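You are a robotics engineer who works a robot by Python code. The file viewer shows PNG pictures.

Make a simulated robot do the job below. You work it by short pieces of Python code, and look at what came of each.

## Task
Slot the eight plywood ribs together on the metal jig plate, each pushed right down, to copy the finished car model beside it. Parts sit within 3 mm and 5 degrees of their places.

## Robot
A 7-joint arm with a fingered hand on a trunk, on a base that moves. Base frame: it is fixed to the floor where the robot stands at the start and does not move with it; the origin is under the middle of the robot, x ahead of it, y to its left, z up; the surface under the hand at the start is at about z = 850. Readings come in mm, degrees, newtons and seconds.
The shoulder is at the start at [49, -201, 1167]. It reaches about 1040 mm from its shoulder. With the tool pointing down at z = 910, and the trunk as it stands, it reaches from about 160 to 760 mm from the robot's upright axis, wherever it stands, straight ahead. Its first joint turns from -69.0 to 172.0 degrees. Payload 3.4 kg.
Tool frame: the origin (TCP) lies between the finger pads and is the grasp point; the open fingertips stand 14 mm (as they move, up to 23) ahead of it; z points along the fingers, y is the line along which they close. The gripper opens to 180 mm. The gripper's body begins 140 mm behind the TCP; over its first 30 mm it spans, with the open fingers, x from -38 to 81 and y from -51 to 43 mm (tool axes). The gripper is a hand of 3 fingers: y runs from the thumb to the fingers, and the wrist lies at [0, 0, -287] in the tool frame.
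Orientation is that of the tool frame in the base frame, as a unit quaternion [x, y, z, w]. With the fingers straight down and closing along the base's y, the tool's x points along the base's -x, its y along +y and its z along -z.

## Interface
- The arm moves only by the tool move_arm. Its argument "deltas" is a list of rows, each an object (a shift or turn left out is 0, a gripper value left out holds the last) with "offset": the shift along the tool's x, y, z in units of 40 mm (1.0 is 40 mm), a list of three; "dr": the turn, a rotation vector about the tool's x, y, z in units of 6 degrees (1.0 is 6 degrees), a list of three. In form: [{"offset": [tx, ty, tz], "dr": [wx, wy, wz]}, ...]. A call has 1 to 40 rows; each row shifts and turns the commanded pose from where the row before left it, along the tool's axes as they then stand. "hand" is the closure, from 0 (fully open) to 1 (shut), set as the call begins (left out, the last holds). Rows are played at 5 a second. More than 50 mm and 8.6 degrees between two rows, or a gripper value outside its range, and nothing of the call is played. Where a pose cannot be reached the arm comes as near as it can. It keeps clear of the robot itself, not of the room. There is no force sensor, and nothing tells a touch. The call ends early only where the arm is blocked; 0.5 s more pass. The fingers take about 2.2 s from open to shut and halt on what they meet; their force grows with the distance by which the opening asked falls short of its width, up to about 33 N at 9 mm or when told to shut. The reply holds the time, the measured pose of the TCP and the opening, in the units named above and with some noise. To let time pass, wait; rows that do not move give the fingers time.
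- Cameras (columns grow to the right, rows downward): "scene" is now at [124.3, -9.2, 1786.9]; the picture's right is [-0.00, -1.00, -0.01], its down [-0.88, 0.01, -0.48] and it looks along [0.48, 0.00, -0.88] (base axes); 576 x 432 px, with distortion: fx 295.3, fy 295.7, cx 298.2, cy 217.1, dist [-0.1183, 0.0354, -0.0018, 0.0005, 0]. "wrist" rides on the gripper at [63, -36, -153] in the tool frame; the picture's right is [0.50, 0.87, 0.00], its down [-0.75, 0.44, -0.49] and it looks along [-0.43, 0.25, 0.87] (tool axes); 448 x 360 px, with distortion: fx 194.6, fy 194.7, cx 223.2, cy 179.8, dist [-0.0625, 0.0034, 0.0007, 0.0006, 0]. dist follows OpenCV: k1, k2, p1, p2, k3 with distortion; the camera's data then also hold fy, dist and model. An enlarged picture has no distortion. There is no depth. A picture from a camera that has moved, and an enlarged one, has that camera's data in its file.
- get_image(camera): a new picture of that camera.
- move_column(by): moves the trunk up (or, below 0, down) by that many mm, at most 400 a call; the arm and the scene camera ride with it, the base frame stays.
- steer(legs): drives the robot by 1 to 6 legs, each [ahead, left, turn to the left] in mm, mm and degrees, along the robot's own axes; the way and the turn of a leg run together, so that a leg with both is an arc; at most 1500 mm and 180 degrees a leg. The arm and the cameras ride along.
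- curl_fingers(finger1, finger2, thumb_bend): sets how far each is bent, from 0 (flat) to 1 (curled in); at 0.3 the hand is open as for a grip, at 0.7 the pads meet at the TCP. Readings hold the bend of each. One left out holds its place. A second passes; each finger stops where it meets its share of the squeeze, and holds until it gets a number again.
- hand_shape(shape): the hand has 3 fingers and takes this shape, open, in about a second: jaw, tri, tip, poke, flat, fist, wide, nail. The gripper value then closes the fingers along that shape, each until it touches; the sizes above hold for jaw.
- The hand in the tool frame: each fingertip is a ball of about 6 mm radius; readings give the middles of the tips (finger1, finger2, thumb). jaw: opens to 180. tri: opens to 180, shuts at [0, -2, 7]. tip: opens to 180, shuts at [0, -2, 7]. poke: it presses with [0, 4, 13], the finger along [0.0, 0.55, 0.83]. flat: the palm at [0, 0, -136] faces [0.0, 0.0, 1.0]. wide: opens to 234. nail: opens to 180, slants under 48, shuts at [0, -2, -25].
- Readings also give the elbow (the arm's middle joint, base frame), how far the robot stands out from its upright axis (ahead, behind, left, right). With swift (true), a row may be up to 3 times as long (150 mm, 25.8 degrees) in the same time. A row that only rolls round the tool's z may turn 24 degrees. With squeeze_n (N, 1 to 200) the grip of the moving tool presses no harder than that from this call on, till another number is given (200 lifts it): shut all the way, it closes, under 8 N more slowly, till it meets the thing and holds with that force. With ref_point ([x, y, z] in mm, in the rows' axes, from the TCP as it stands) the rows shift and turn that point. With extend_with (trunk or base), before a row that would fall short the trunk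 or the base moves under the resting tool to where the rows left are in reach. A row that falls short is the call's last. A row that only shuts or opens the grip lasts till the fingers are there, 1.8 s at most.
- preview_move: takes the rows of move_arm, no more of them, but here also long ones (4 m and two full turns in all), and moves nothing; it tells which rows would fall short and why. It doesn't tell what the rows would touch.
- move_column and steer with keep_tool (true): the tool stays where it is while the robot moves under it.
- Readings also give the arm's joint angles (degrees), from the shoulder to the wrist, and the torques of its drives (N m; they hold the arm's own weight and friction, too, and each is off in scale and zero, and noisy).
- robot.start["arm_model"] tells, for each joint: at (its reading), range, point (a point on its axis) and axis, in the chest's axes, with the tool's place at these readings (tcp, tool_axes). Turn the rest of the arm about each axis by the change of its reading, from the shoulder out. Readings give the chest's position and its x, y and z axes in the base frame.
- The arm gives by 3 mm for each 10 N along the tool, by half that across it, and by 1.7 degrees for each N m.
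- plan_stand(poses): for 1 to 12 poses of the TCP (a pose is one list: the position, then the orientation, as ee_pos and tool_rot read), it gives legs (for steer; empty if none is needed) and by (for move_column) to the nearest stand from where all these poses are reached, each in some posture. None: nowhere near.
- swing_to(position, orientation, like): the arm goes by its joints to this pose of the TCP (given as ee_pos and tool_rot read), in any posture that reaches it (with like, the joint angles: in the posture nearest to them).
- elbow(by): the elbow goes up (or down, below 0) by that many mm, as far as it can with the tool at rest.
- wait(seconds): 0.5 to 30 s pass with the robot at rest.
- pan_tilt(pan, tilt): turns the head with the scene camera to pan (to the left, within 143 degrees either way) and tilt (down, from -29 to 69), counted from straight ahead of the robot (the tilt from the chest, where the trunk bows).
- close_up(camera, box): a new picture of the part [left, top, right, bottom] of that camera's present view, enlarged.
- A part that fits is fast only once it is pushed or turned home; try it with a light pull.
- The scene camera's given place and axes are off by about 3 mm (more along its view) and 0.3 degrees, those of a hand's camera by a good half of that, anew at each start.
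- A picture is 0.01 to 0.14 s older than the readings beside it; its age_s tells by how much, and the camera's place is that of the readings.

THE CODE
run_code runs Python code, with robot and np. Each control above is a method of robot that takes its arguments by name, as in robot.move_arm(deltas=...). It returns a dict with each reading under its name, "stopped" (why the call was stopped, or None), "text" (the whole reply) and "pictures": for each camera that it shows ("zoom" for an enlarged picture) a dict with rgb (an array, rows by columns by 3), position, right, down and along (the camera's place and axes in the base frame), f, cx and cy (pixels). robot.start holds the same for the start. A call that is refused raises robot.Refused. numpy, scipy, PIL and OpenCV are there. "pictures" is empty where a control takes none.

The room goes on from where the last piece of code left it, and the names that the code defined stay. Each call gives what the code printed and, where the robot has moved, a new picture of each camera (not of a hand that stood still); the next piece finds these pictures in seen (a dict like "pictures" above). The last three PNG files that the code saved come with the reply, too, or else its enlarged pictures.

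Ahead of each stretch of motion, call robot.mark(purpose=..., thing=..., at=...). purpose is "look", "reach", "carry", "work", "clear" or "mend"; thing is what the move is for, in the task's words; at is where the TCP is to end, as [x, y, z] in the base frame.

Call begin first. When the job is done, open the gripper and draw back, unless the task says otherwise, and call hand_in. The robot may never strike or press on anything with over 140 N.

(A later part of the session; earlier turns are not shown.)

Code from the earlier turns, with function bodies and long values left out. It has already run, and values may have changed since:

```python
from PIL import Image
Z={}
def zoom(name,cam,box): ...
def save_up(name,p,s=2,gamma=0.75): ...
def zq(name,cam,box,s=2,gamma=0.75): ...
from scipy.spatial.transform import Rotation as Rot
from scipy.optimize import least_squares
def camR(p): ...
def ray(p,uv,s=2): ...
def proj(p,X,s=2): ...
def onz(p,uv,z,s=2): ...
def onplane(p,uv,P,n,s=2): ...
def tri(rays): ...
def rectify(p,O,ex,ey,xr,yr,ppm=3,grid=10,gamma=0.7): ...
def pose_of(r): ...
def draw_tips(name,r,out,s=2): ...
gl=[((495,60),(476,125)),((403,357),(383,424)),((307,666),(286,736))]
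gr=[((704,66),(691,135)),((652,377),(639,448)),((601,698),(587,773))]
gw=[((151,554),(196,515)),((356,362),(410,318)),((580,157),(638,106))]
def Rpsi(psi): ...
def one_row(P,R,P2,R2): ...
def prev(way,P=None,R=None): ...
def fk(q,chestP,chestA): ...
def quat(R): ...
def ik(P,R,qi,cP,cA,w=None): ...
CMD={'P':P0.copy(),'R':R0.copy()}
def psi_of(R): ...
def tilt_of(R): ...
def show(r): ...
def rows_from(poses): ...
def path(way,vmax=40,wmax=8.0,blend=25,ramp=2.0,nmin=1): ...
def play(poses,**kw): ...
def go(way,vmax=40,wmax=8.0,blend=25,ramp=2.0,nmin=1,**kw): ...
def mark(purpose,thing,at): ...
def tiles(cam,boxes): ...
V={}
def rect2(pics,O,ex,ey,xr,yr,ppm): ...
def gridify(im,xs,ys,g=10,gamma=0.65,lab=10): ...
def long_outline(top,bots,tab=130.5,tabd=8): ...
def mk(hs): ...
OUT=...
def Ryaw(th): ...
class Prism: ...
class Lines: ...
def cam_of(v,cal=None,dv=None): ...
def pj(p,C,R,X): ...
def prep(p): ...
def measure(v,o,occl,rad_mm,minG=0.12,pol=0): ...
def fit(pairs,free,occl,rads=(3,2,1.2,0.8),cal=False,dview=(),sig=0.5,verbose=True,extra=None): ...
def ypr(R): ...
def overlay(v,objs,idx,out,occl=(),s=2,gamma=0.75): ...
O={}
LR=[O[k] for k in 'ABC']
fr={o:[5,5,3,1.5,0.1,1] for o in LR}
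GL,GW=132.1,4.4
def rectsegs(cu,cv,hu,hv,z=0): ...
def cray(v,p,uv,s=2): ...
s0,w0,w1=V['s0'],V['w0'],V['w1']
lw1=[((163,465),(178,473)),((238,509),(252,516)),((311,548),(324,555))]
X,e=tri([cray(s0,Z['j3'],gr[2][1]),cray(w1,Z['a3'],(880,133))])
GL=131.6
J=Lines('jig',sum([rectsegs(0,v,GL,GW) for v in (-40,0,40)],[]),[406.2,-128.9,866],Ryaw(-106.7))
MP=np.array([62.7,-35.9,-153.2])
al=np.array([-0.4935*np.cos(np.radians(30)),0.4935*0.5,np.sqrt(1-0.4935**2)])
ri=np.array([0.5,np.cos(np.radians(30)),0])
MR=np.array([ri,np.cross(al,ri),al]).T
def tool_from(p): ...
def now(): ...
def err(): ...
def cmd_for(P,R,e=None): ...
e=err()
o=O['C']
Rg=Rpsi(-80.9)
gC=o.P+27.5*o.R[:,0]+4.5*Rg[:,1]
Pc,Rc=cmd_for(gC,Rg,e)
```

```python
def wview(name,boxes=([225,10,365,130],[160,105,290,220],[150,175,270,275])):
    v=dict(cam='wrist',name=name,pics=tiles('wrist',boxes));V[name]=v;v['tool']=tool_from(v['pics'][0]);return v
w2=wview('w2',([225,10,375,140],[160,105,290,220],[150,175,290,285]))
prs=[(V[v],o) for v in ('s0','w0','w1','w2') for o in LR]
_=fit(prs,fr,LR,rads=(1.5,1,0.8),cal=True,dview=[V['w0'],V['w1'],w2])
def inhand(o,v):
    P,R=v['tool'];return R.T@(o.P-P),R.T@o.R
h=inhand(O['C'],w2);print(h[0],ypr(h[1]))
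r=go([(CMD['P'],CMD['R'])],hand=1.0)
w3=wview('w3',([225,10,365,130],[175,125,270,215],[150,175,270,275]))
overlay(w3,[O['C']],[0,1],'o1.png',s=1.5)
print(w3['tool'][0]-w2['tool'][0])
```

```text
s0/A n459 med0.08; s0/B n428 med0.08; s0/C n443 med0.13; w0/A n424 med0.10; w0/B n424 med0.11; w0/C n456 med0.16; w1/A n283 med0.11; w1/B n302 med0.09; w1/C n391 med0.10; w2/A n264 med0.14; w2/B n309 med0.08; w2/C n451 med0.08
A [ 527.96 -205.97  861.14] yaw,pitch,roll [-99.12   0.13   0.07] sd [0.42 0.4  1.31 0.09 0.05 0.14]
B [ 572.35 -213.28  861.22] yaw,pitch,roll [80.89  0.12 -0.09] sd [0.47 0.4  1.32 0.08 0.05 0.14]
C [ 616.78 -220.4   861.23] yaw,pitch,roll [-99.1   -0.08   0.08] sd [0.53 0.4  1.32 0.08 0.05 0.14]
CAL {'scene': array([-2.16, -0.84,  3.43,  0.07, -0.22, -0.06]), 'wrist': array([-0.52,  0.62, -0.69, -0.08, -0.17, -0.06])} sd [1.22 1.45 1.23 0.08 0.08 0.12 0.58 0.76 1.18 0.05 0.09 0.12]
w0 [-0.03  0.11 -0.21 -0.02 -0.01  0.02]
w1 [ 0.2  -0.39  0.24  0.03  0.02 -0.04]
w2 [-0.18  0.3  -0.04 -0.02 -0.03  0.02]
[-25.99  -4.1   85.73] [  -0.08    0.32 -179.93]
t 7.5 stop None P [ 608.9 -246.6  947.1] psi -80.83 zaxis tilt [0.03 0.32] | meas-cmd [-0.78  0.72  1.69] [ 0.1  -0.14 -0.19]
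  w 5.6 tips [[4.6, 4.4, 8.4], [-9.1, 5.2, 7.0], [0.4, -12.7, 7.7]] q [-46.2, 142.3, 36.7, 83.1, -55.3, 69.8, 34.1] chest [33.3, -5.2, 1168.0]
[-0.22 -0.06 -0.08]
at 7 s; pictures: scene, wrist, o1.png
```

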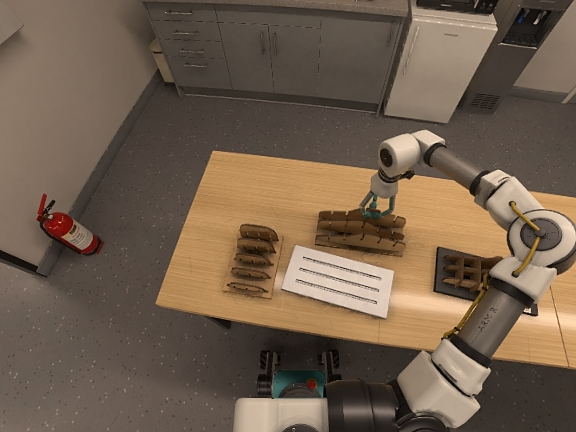

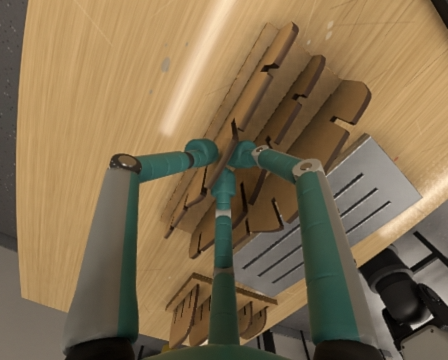

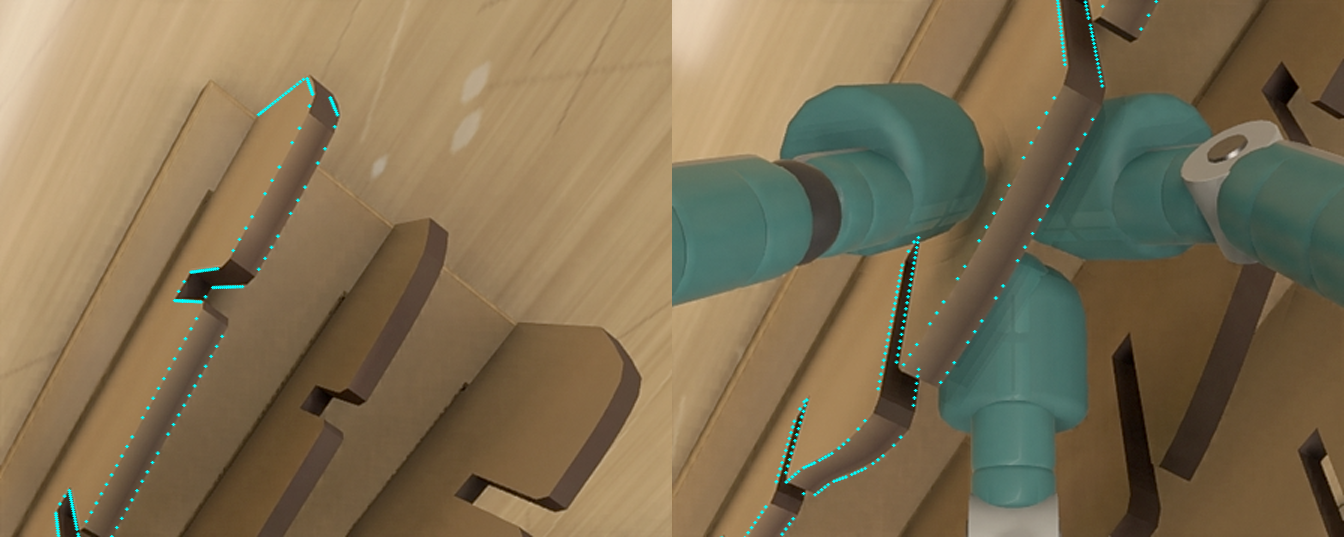

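```python
def place_from_hand(o,h,tool):
    P,R=tool;o.P=P+R@h[0];o.R=R@h[1]
o=O['C'];o.wmin=1
_=fit([(w3,o)],{o:[2,2,2,2,2,2]},LR,rads=(1.5,1,0.7));h=inhand(o,w3);print(h[0],ypr(h[1]))
slotC=J.P.copy()
mark('carry','tall long rib (centre)',J.P+27*J.R[:,0]+[0,0,86])
r=go([(CMD['P']+[0,0,40],CMD['R'])],vmax=12)
w4=wview('w4',([225,10,365,130],[175,125,270,215],[150,175,270,275]))
place_from_hand(o,h,w4['tool']);o.wmin=-99
overlay(w4,[o],[0,2],'o1.png',s=1.5)
zq('s1','scene',[310,185,412,262])
```

```text
w3/C n431 med0.07
C [ 616.48 -220.83  861.  ] yaw,pitch,roll [-99.07  -0.13   0.08] sd [0.09 0.09 0.2  0.09 0.09 0.02]
[-25.59  -4.11  85.89] [  -0.1     0.38 -179.92]
t 9.1 stop None P [ 608.7 -246.2  987.5] psi -80.83 zaxis tilt [0.03 0.32] | meas-cmd [-0.98  1.12  2.09] [ 0.1  -0.14 -0.19]
  w 7.0 tips [[-0.5, 4.5, 6.3], [-5.8, 3.8, 5.0], [-0.3, -7.1, 5.3]] q [-43.6, 142.2, 38.1, 81.8, -54.3, 74.2, 33.4] chest [33.2, -5.2, 1168.5]
s1 (435, 576, 3) 1631.4 -65.4 180.8
at 9 s; pictures: scene, wrist, o1.png, s1.png
```

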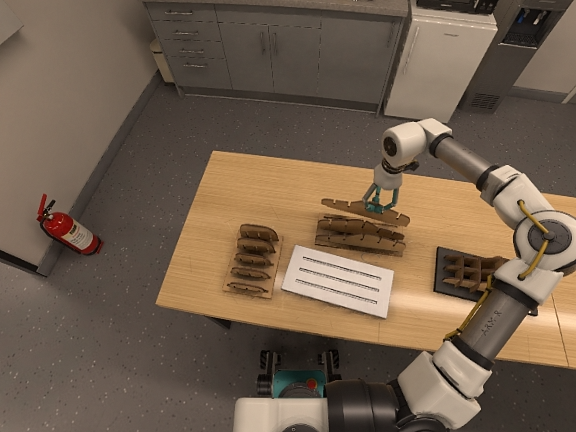

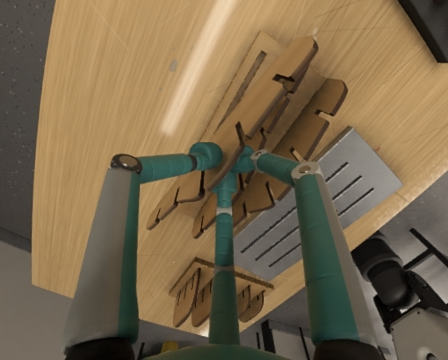

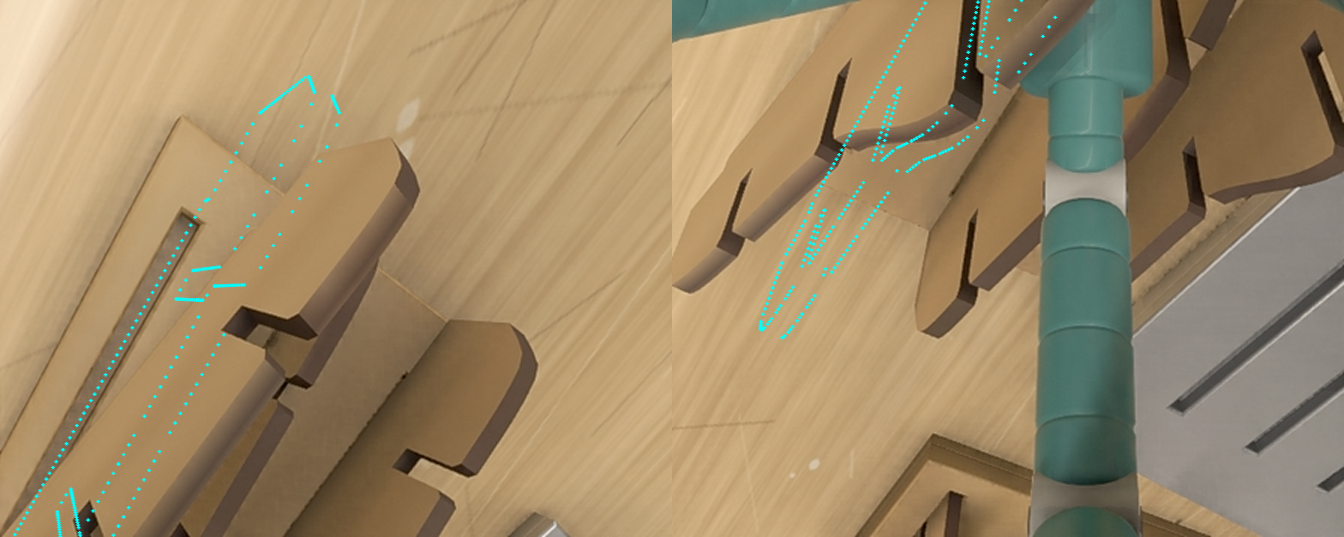

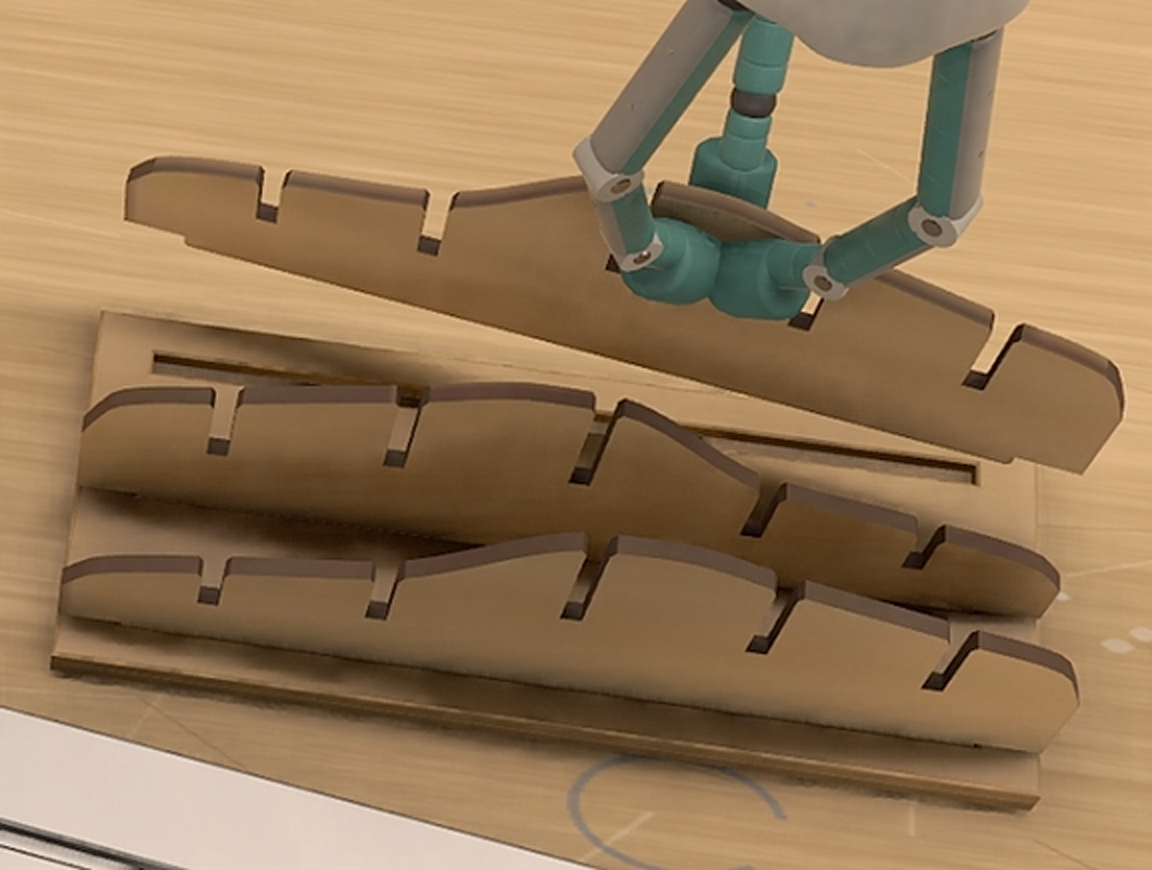

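```python
def sview(name,boxes):
    v=dict(cam='scene',name=name,pics=tiles('scene',boxes));V[name]=v;return v
s4=sview('s4',[[315,188,370,230],[360,192,415,234]])
def pnp(o,obs,sig=(20,20,20,20,20,20)):
    P,R=o.P.copy(),o.R.copy()
    def f(x):
        Pn=P+x[:3];Rn=R@Rot.from_rotvec(x[3:],degrees=True).as_matrix();out=[x/np.array(sig)]
        for v,p,uv,X,s in obs:
            C,Rc=cam_of(v);q,d=pj(p,C,Rc,(Pn+Rn@np.array(X,float))[None]);out.append((q[0]-((np.array(uv)+0.5)/s-0.5))*d[0]/p['f'])
        return np.concatenate(out)
    s_=least_squares(f,np.zeros(6));o.P=P+s_.x[:3];o.R=R@Rot.from_rotvec(s_.x[3:],degrees=True).as_matrix();print('pnp res',s_.fun[6:])
obs=[(s4,Z['s1'],(126,219),(-150,-3,0),2),(s4,Z['s1'],(1083,473),(150,-3,0),2),(s4,Z['s1'],(427,253),(-55,-3,30.2),2),(s4,Z['s1'],(974,387),(108.1,-3,36),2),(s4,Z['s1'],(266,220),(-105,-3,24.3),2),
     (w4,w4['pics'][0],(393,138),(150,3,39.5),1.5),(w4,w4['pics'][0],(222,328),(104.9,3,36),1.5),(w4,w4['pics'][2],(850-672,60),(-51.8,3,30.2),1.5)]
pnp(o,obs)
o.wmin=1
_=fit([(w4,o),(s4,o)],{o:[3,3,3,3,3,3]},LR,rads=(2,1.5,1,0.7));h=inhand(o,w4);print(h[0],ypr(h[1]))
o.wmin=-99
overlay(w4,[o],[0,1],'o1.png',s=1.5);overlay(s4,[o],[0,1],'o2.png',s=1.25)
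zq('s2','scene',[360,188,400,218])
```

```text
pnp res [-0.88 -0.27  0.03 -0.05 -0.16 -0.28 -0.23 -0.22 -0.16 -0.32  0.05 -0.49  0.45  0.35  1.02 -0.86]
w4/C n395 med0.22; s4/C n342 med0.21
C [ 623.39 -223.3   902.  ] yaw,pitch,roll [-108.41   -1.16    4.03] sd [0.05 0.1  0.07 0.09 0.05 0.02]
[-23.4  -10.94  84.86] [   9.21    1.43 -175.85]
s2 (435, 576, 3) 4064.0 -850.0 412.7
at 9 s; pictures: o1.png, o2.png, s2.png
```

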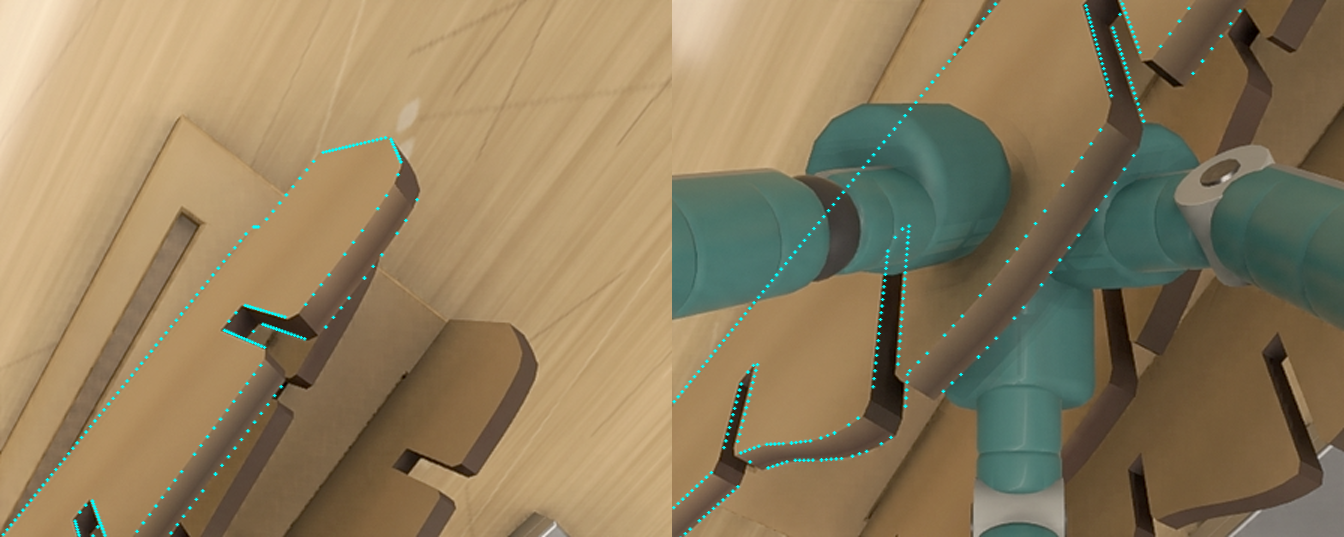

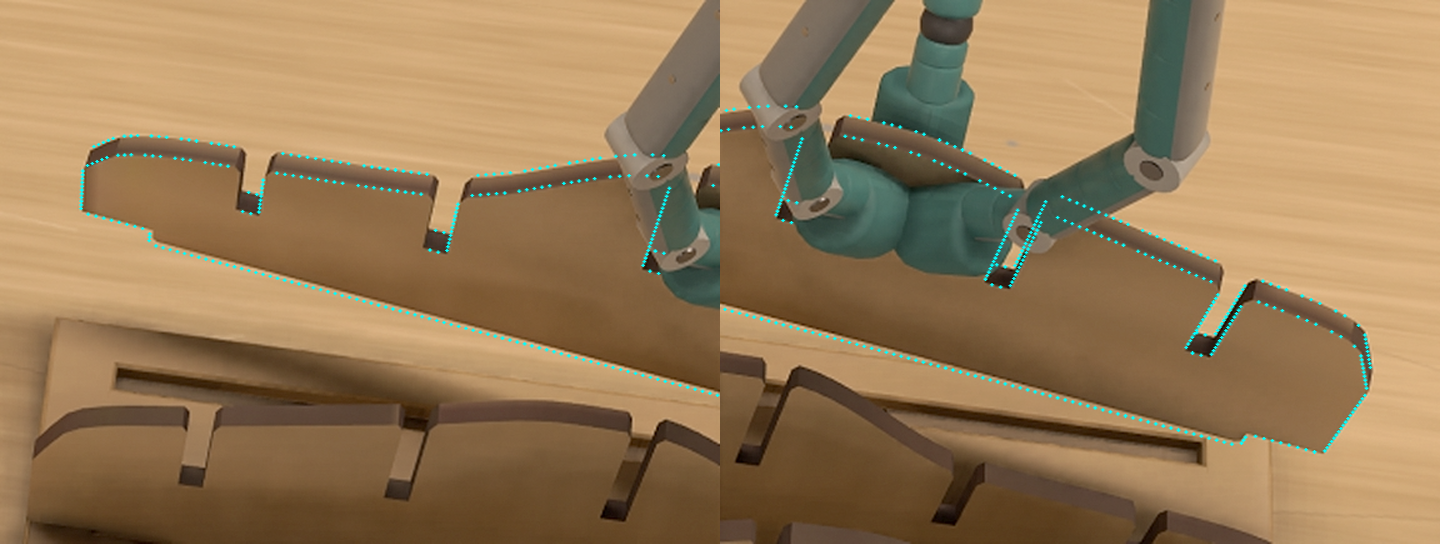

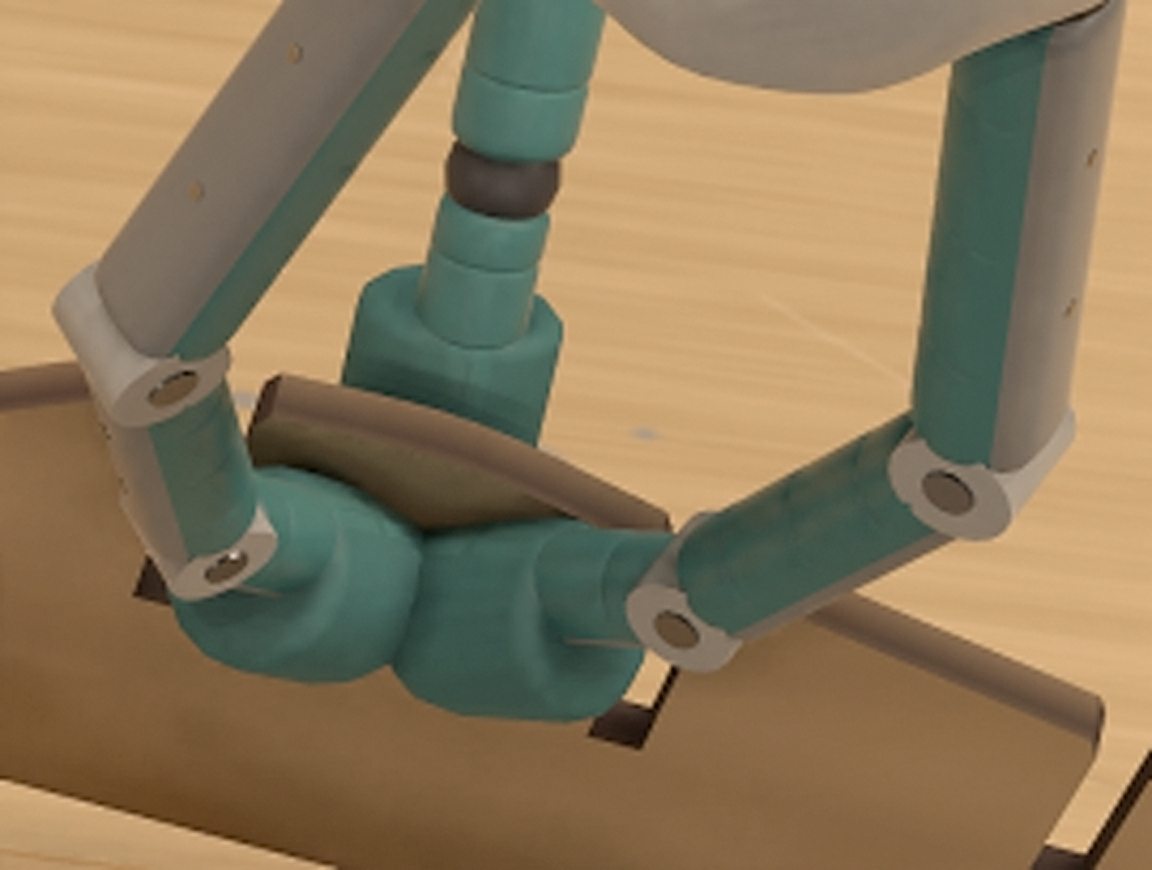

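```python
OUT['centre'][-3:-1,1]=-6;OUT['side'][-3:-1,1]=-6
for k in 'ABC': O[k].set(OUT['centre' if k=='C' else 'side'])
o.wmin=1
def hfit(o,v,h,occl=(),rads=(2.5,1.5,1,0.7)):
    place_from_hand(o,h,v['tool']);fit([(v,o)],{o:[3,3,3,3,3,3]},occl,rads=rads);h=inhand(o,v);print('in hand',h[0],ypr(h[1]));return h
h=hfit(o,w4,h)
r=robot.wait(seconds=1.0);show(r);print(r['bend'])
w5=wview('w5',([225,10,365,130],[175,125,270,215],[130,160,250,260]))
h=hfit(o,w5,h)
overlay(w5,[o],[0,2],'o1.png',s=1.5)
```

```text
w4/C n394 med0.07
C [ 623.82 -222.99  902.66] yaw,pitch,roll [-108.42   -1.06    4.11] sd [0.08 0.11 0.18 0.11 0.08 0.03]
in hand [-23.77 -11.31  84.21] [   9.22    1.33 -175.76]
t 10.1 stop None P [ 608.7 -246.1  987.6] psi -80.83 zaxis tilt [0.03 0.32] | meas-cmd [-0.98  1.22  2.19] [ 0.1  -0.14 -0.19]
  w 7.0 tips [[-0.5, 4.5, 6.3], [-5.8, 3.8, 5.0], [-0.3, -7.1, 5.3]] q [-43.6, 142.2, 38.1, 81.8, -54.3, 74.2, 33.4] chest [33.2, -5.3, 1168.5]
[0.71, 0.7, 0.68]
w5/C n411 med0.07
C [ 623.87 -222.82  902.78] yaw,pitch,roll [-108.43   -1.01    4.14] sd [0.08 0.1  0.16 0.1  0.07 0.03]
in hand [-23.82 -11.36  84.2 ] [   9.23    1.29 -175.74]
at 10 s; pictures: scene, wrist, o1.png
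```

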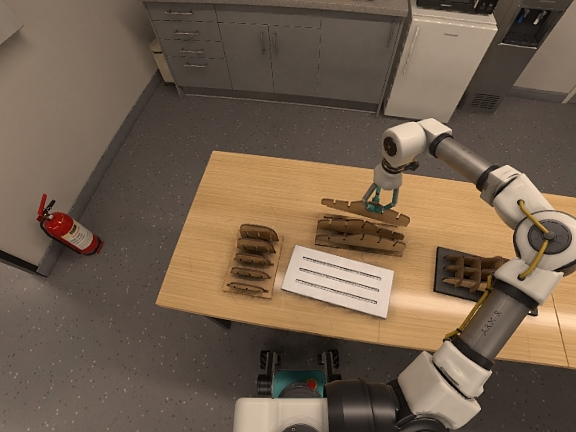

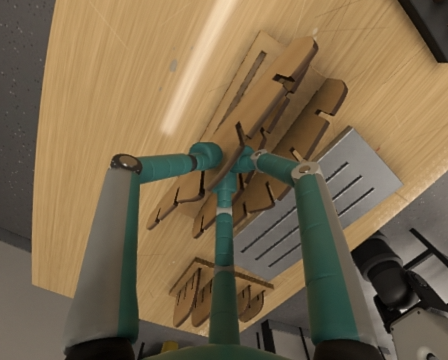

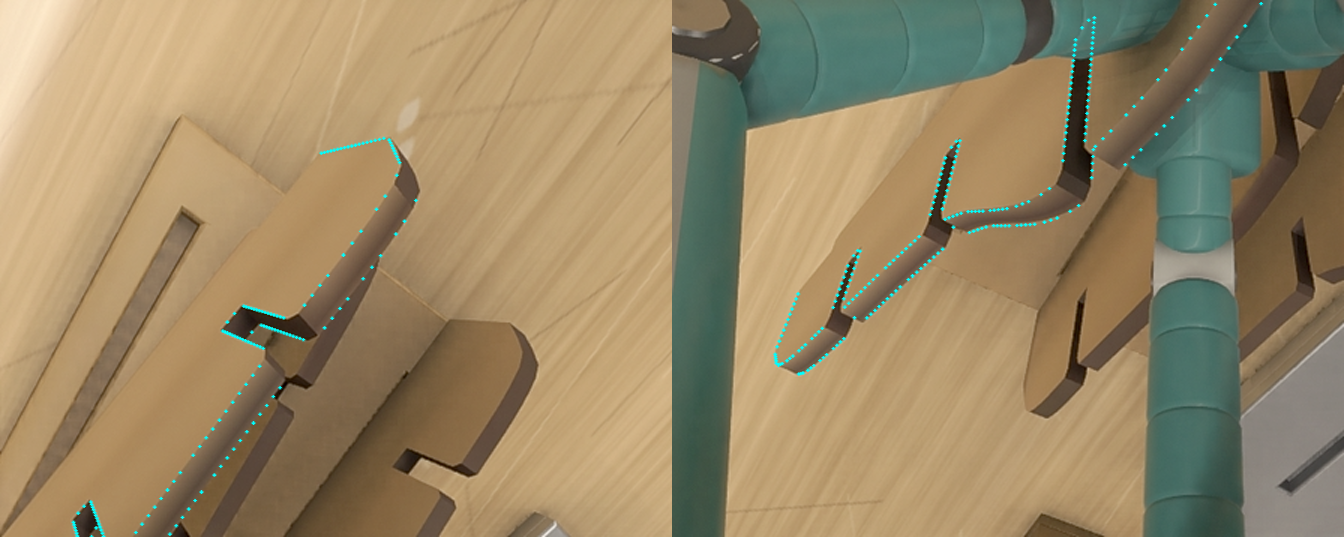

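```python
_=fit([(V['s0'],J,-1)],{J:[5,5,0.01,0.02,0.02,1]},[],rads=(1.2,0.8,0.6))
def tool_for(h,P,R):
    Rt=R@h[1].T;return P-Rt@h[0],Rt
e=err()
Pt,Rt=cmd_for(*tool_for(h,J.P+[0,0,16],J.R),e)
zc=CMD['P'][2]+84
way=[(np.r_[CMD['P'][:2],zc],Rot.from_rotvec(0.5*Rot.from_matrix(Rt@CMD['R'].T).as_rotvec()).as_matrix()@CMD['R']),(np.r_[Pt[:2]+[25,-8],zc],Rt),(Pt+[0,0,40],Rt),(Pt,Rt)]
ps=path(way,vmax=24,blend=18,ramp=3)
print(len(ps),robot.preview_move(deltas=rows_from(ps))['text'].split('\n')[0])
def min_clear(ps,h,poly,others,e=None):
    pts=np.array([[u,0,w] for u,w in Prism('t',poly,[0,0,0],np.eye(3)).X[::2][:,[0,2]]]);best=1e9
    from scipy.spatial import cKDTree
    T=cKDTree(np.vstack([b.X@b.R.T+b.P for b in others]))
    for P,R in ps:
        best=min(best,T.query((pts@h[1].T+h[0])@R.T+P)[0].min())
    return best
print('clear',min_clear(ps,h,o.poly,[O['A'],O['B']]))
mark('carry','tall long rib (centre)',Pt-[0,0,16])
r=play(ps)
w6=wview('w6',([225,10,365,130],[175,125,270,215],[130,160,250,260]))
h=hfit(o,w6,h)
def boxes_for(pts,cam,pad=8):
    p=robot.get_image(camera=cam)['pictures'][cam];out=[];H,W=p['rgb'].shape[:2]
    for grp in pts:
        uv=proj(p,np.array(grp),1);a=uv.min(0)-pad;b=uv.max(0)+pad
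        out.append([max(0,a[0]),max(0,a[1]),min(W,b[0]),min(H,b[1])])
    return out
def jp(u,v,w): return J.P+J.R@np.array([u,v,w],float)
s6=sview('s6',boxes_for([[jp(-155,-50,0),jp(-155,50,0),jp(0,-50,0),jp(0,0,120)],[jp(155,-50,0),jp(155,50,0),jp(0,-50,0),jp(0,0,120),jp(155,0,80)]],'scene',3))
o.wmin=-99
overlay(w6,[o,J],[0,2],'o1.png',[o],s=1.5);overlay(s6,[o,J],[0],'o2.png',[o]);overlay(s6,[o,J],[1],'o3.png',[o])
```

```text
s0/jig n531 med0.16
jig [ 406.34 -129.45  866.  ] yaw,pitch,roll [-106.64   -0.     -0.  ] sd [0.13 0.03 0.01 0.02 0.02 0.02]
20 every row is in reach
clear 24.334555358954336
t 14.7 stop None P [ 396.5 -157.2  966.4] psi -82.53 zaxis tilt [-3.91  2.2 ] | meas-cmd [-1.73  0.37  1.93] [-0.17  0.12 -0.22]
  w 7.0 tips [[-0.5, 4.5, 6.3], [-5.6, 2.3, 5.1], [-0.3, -7.1, 5.3]] q [-34.1, 134.8, 41.4, 120.2, -59.4, 68.7, 60.8] chest [32.5, -4.6, 1166.6]
w6/C n248 med0.22
C [ 404.33 -131.81  886.05] yaw,pitch,roll [-107.37   -0.13   -2.65] sd [0.19 0.21 0.3  0.19 0.17 0.05]
in hand [-23.42  -9.36  79.92] [   9.95    0.97 -178.31]
at 15 s; pictures: scene, wrist, o1.png, o2.png, o3.png
```

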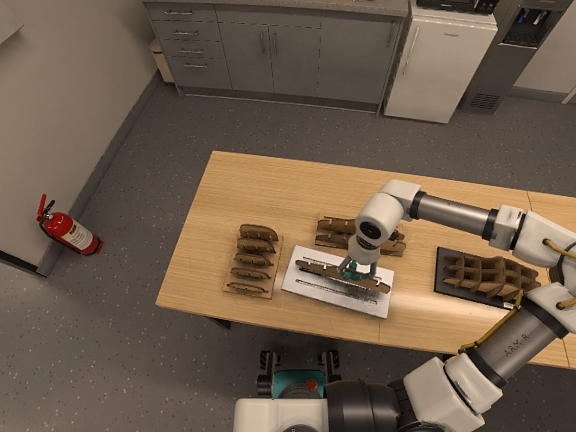

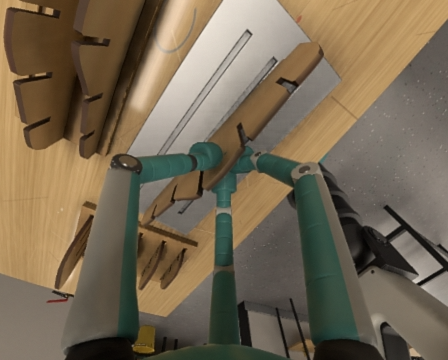

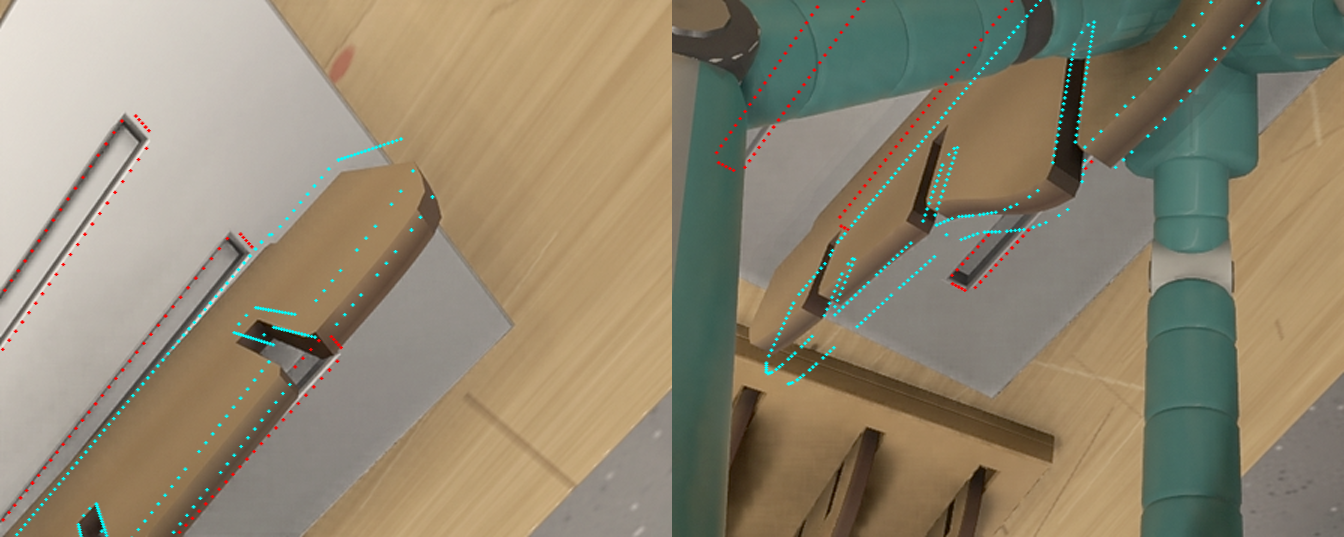

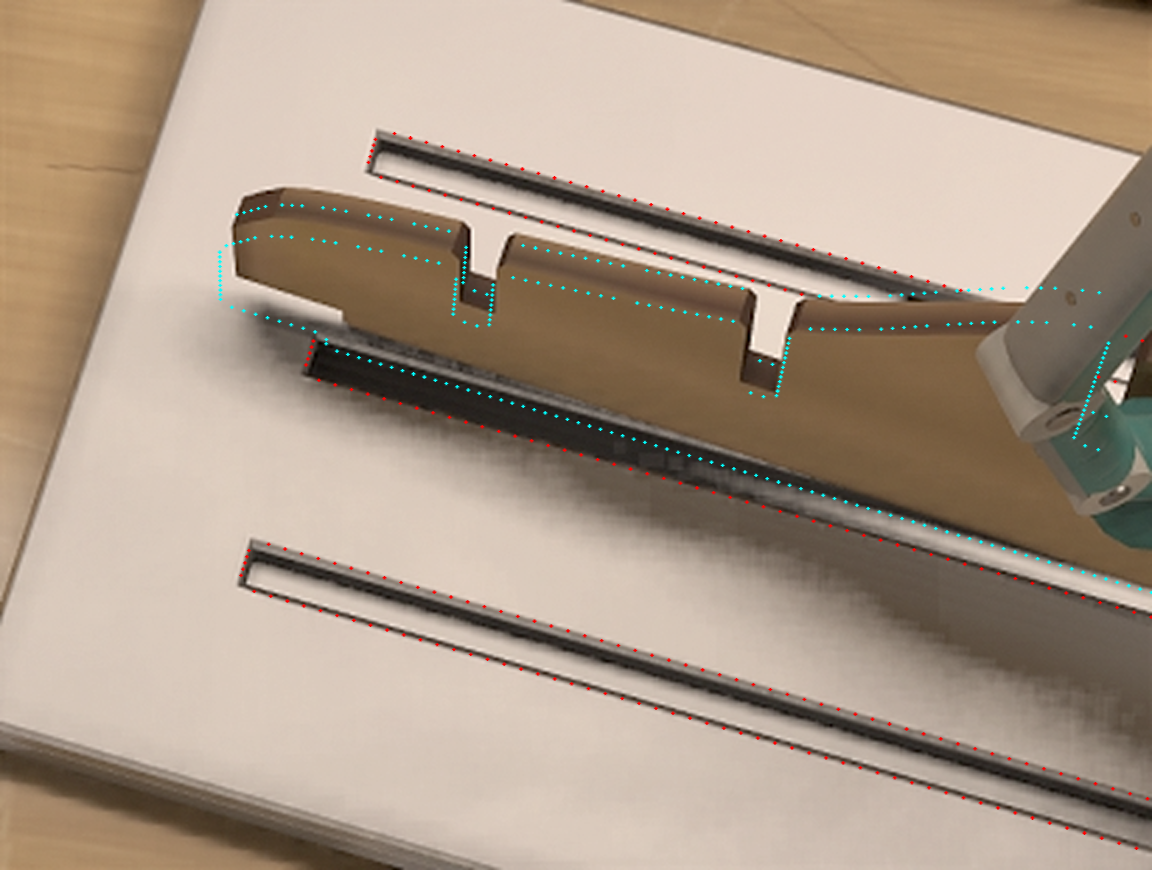

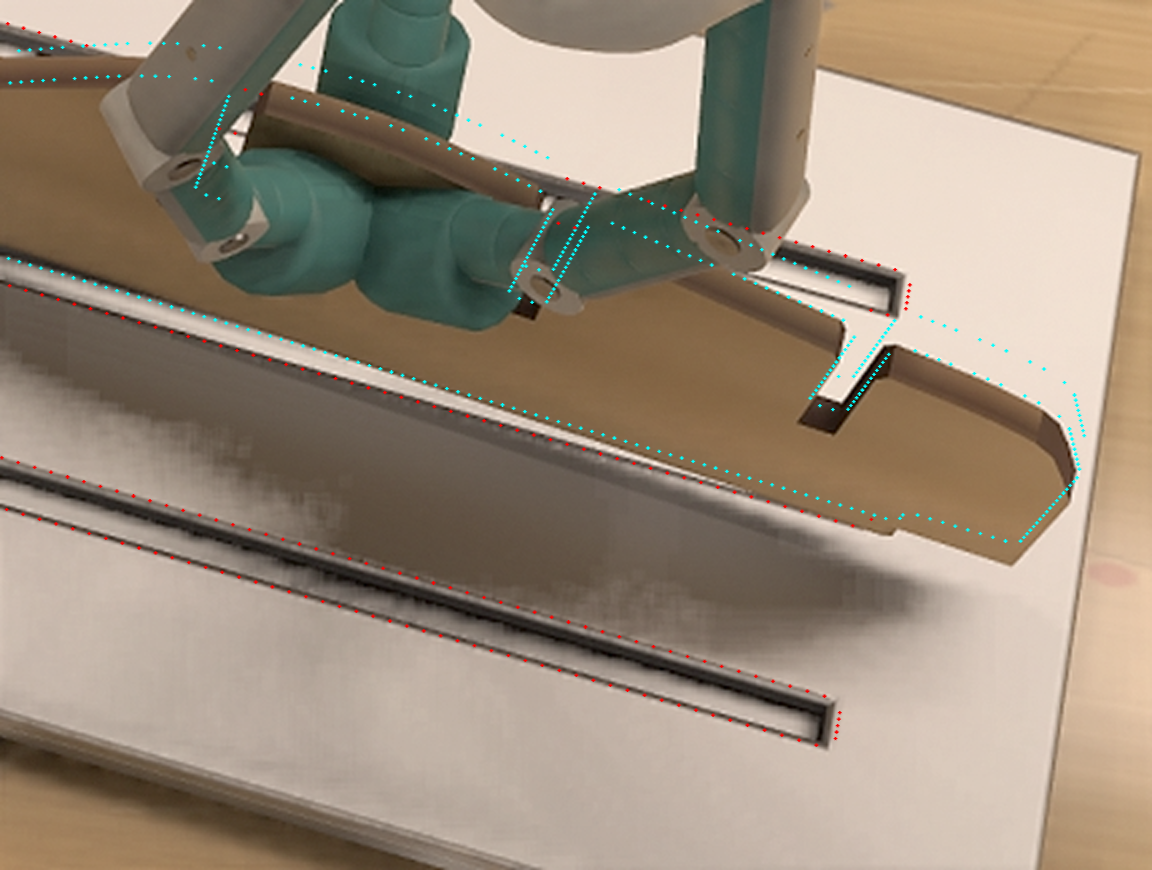

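```python
import time
def score(ms,rs,tol=0.25): return sum((m['w']*np.exp(-0.5*(r_/tol)**2)).sum() for m,r_ in zip(ms,rs))
def multifit(o,views,pivot,occl=(),yaws=(-4,-2,0,2,4),leans=(-3,0,3),pitches=(0,),shifts=((0,0,0),)):
    P,R=o.P.copy(),o.R.copy();best=[]
    for a in yaws:
      for b in leans:
        for c in pitches:
          for s_ in shifts:
            D=R@Rot.from_euler('ZYX',[a,c,b],degrees=True).as_matrix()@R.T
            o.P=pivot+D@(P-pivot)+R@np.array(s_,float);o.R=D@R
            try: ms,rs=fit([(v,o) for v in views],{o:[3,3,3,3,3,3]},occl,rads=(2.5,1.5,0.8),verbose=False)
            except Exception as ex: continue
            best.append((score(ms,rs),o.P.copy(),o.R.copy()))
    best.sort(key=lambda b:-b[0]);o.P,o.R=best[0][1:];print('scores',[int(b[0]) for b in best[:8]])
    return fit([(v,o) for v in views],{o:[3,3,3,3,3,3]},occl,rads=(0.8,0.6))
t0=time.time()
h5=(np.array([-23.82,-11.36,84.2]),Rot.from_euler('ZYX',[9.23,1.29,-175.74],degrees=True).as_matrix())
place_from_hand(o,h5,w6['tool'])
_=multifit(o,[w6],w6['tool'][0])
h=inhand(o,w6);print(h[0],ypr(h[1]),time.time()-t0)
Jp=J.P.copy()
_=fit([(s6,J,-1)],{J:[5,5,0.01,0.02,0.02,1]},[o],rads=(1.8,1.2,0.8,0.6));print(J.R.T@(J.P-Jp))
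overlay(w6,[o,J],[0,2],'o1.png',[o],s=1.5);overlay(s6,[o,J],[0],'o2.png',[o]);overlay(s6,[o,J],[1],'o3.png',[o])
print(s6['pics'][0]['position'],s6['pics'][0]['along']*100,s0['pics'][0]['position'],s0['pics'][0]['along']*100)
```

```text
scores [421, 420, 420, 220, 205, 175, 156, 149]
w6/C n496 med0.08
C [ 406.91 -132.59  881.36] yaw,pitch,roll [-109.66   -1.13   -0.23] sd [0.07 0.05 0.15 0.05 0.07 0.02]
[-22.86 -12.36  84.39] [  12.31    1.8  -175.86] 1.9131362438201904
s6/jig n351 med0.13
jig [ 406.27 -129.42  866.  ] yaw,pitch,roll [-106.69   -0.     -0.01] sd [0.16 0.04 0.01 0.02 0.02 0.03]
[-0.01 -0.08 -0.  ]
[ 127.2   -7.9 1785.1] [ 48.21   0.22 -87.61] [ 124.3   -9.2 1786.9] [ 48.28   0.28 -87.57]
at 15 s; pictures: o1.png, o2.png, o3.png
```

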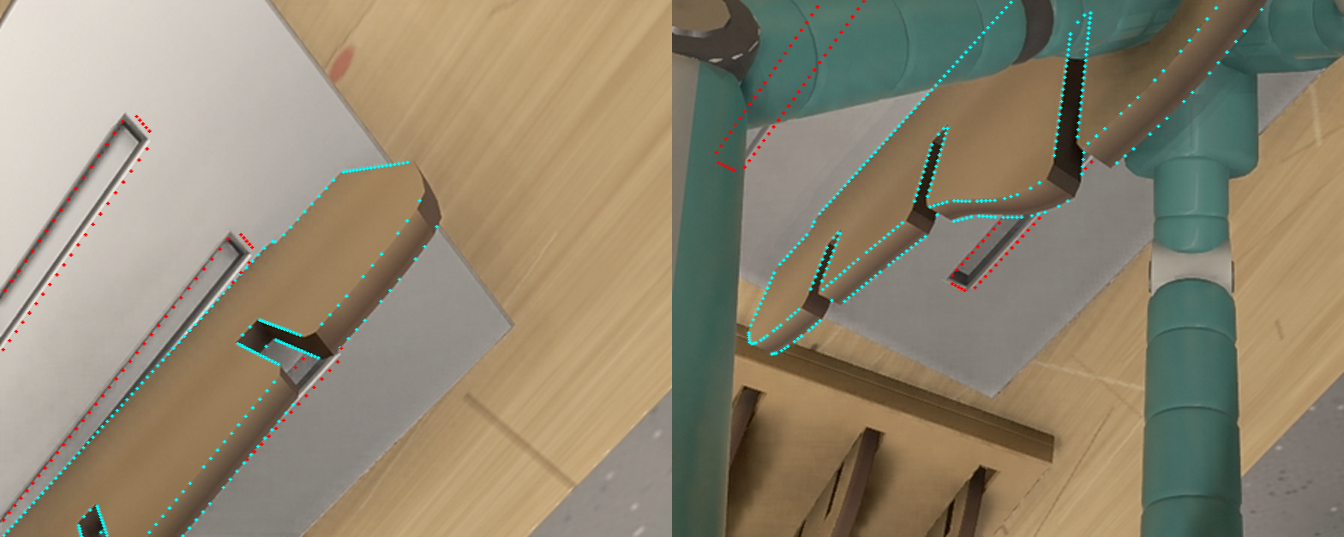

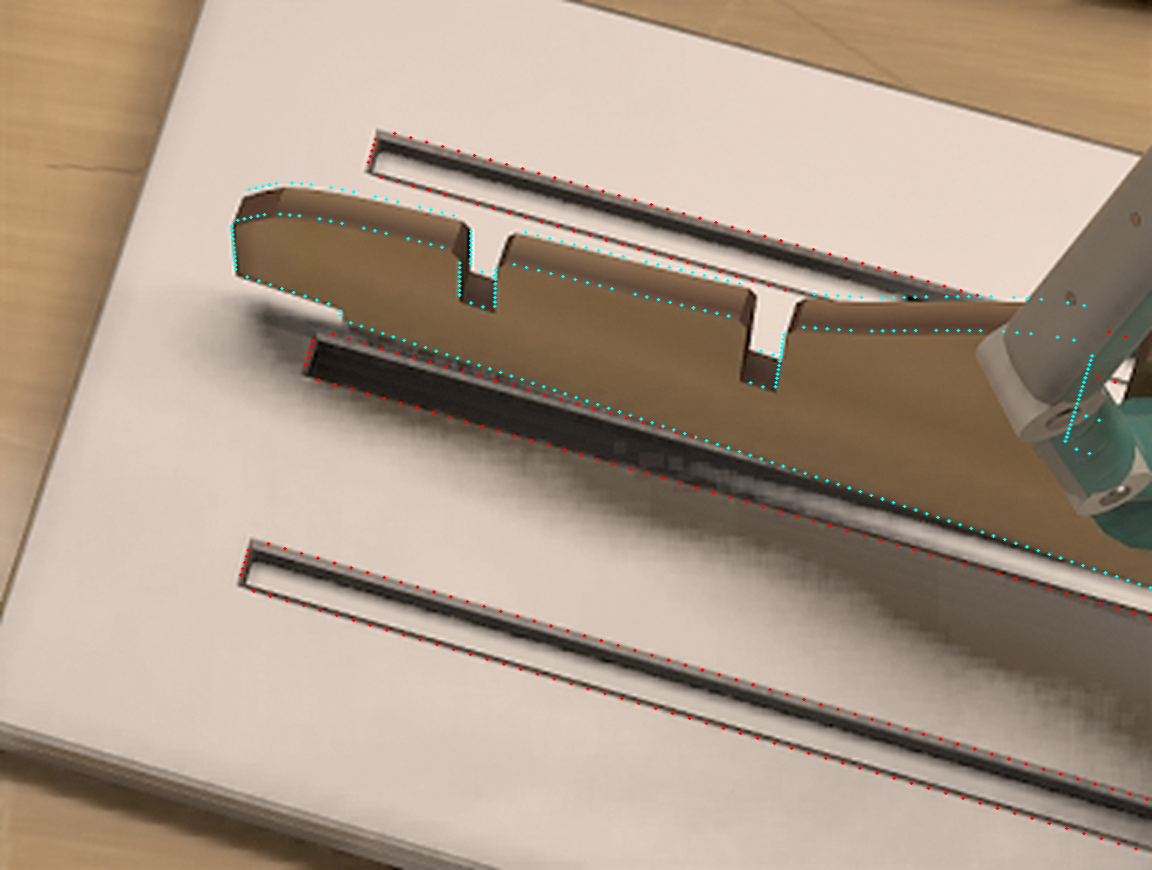

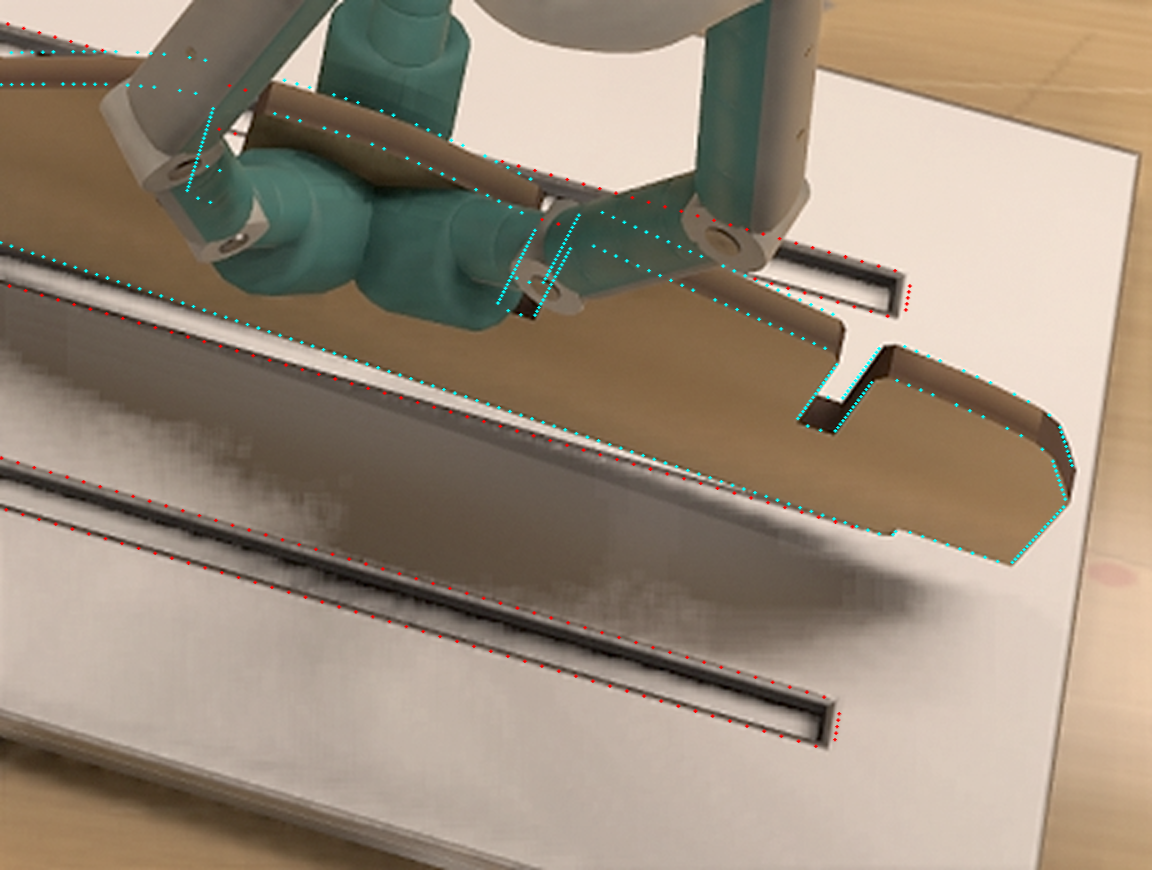

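```python
b=boxes_for([[jp(131,45,0),jp(131,-5,0),jp(110,45,0),jp(110,-5,0)],[jp(-131,45,0),jp(-131,-45,0),jp(-110,45,0),jp(-110,-45,0)]],'wrist',6)
zq('b1','wrist',b[0]);zq('b2','wrist',b[1])
im,xs,ys=rect2(s6['pics'],o.P-3*o.R[:,1]+np.array(s6['pics'][0]['position'])-cam_of(s6)[0]*1+0,o.R[:,0],o.R[:,2],(-160,-100),(-15,30),10)
def rect3(v,O_,ex,ey,xr,yr,ppm):
    C,R=cam_of(v);pics=[dict(p,position=C,right=R[:,0],down=R[:,1],along=R[:,2]) for p in v['pics']]
    return rect2(pics,O_,ex,ey,xr,yr,ppm)
A_=gridify(*rect3(s6,o.P-3*o.R[:,1],o.R[:,0],o.R[:,2],(-155,-115),(-15,15),14),g=5,lab=5)
B_=gridify(*rect3(s6,o.P-3*o.R[:,1],o.R[:,0],o.R[:,2],(115,155),(-15,15),14),g=5,lab=5)
Image.fromarray(np.hstack([A_,B_])).save('o1.png')
```

```text
b1 (358, 448, 3) 1020.3 42.1 870.5
b2 (358, 448, 3) 1250.6 635.2 56.9
at 15 s; pictures: b1.png, b2.png, o1.png
```

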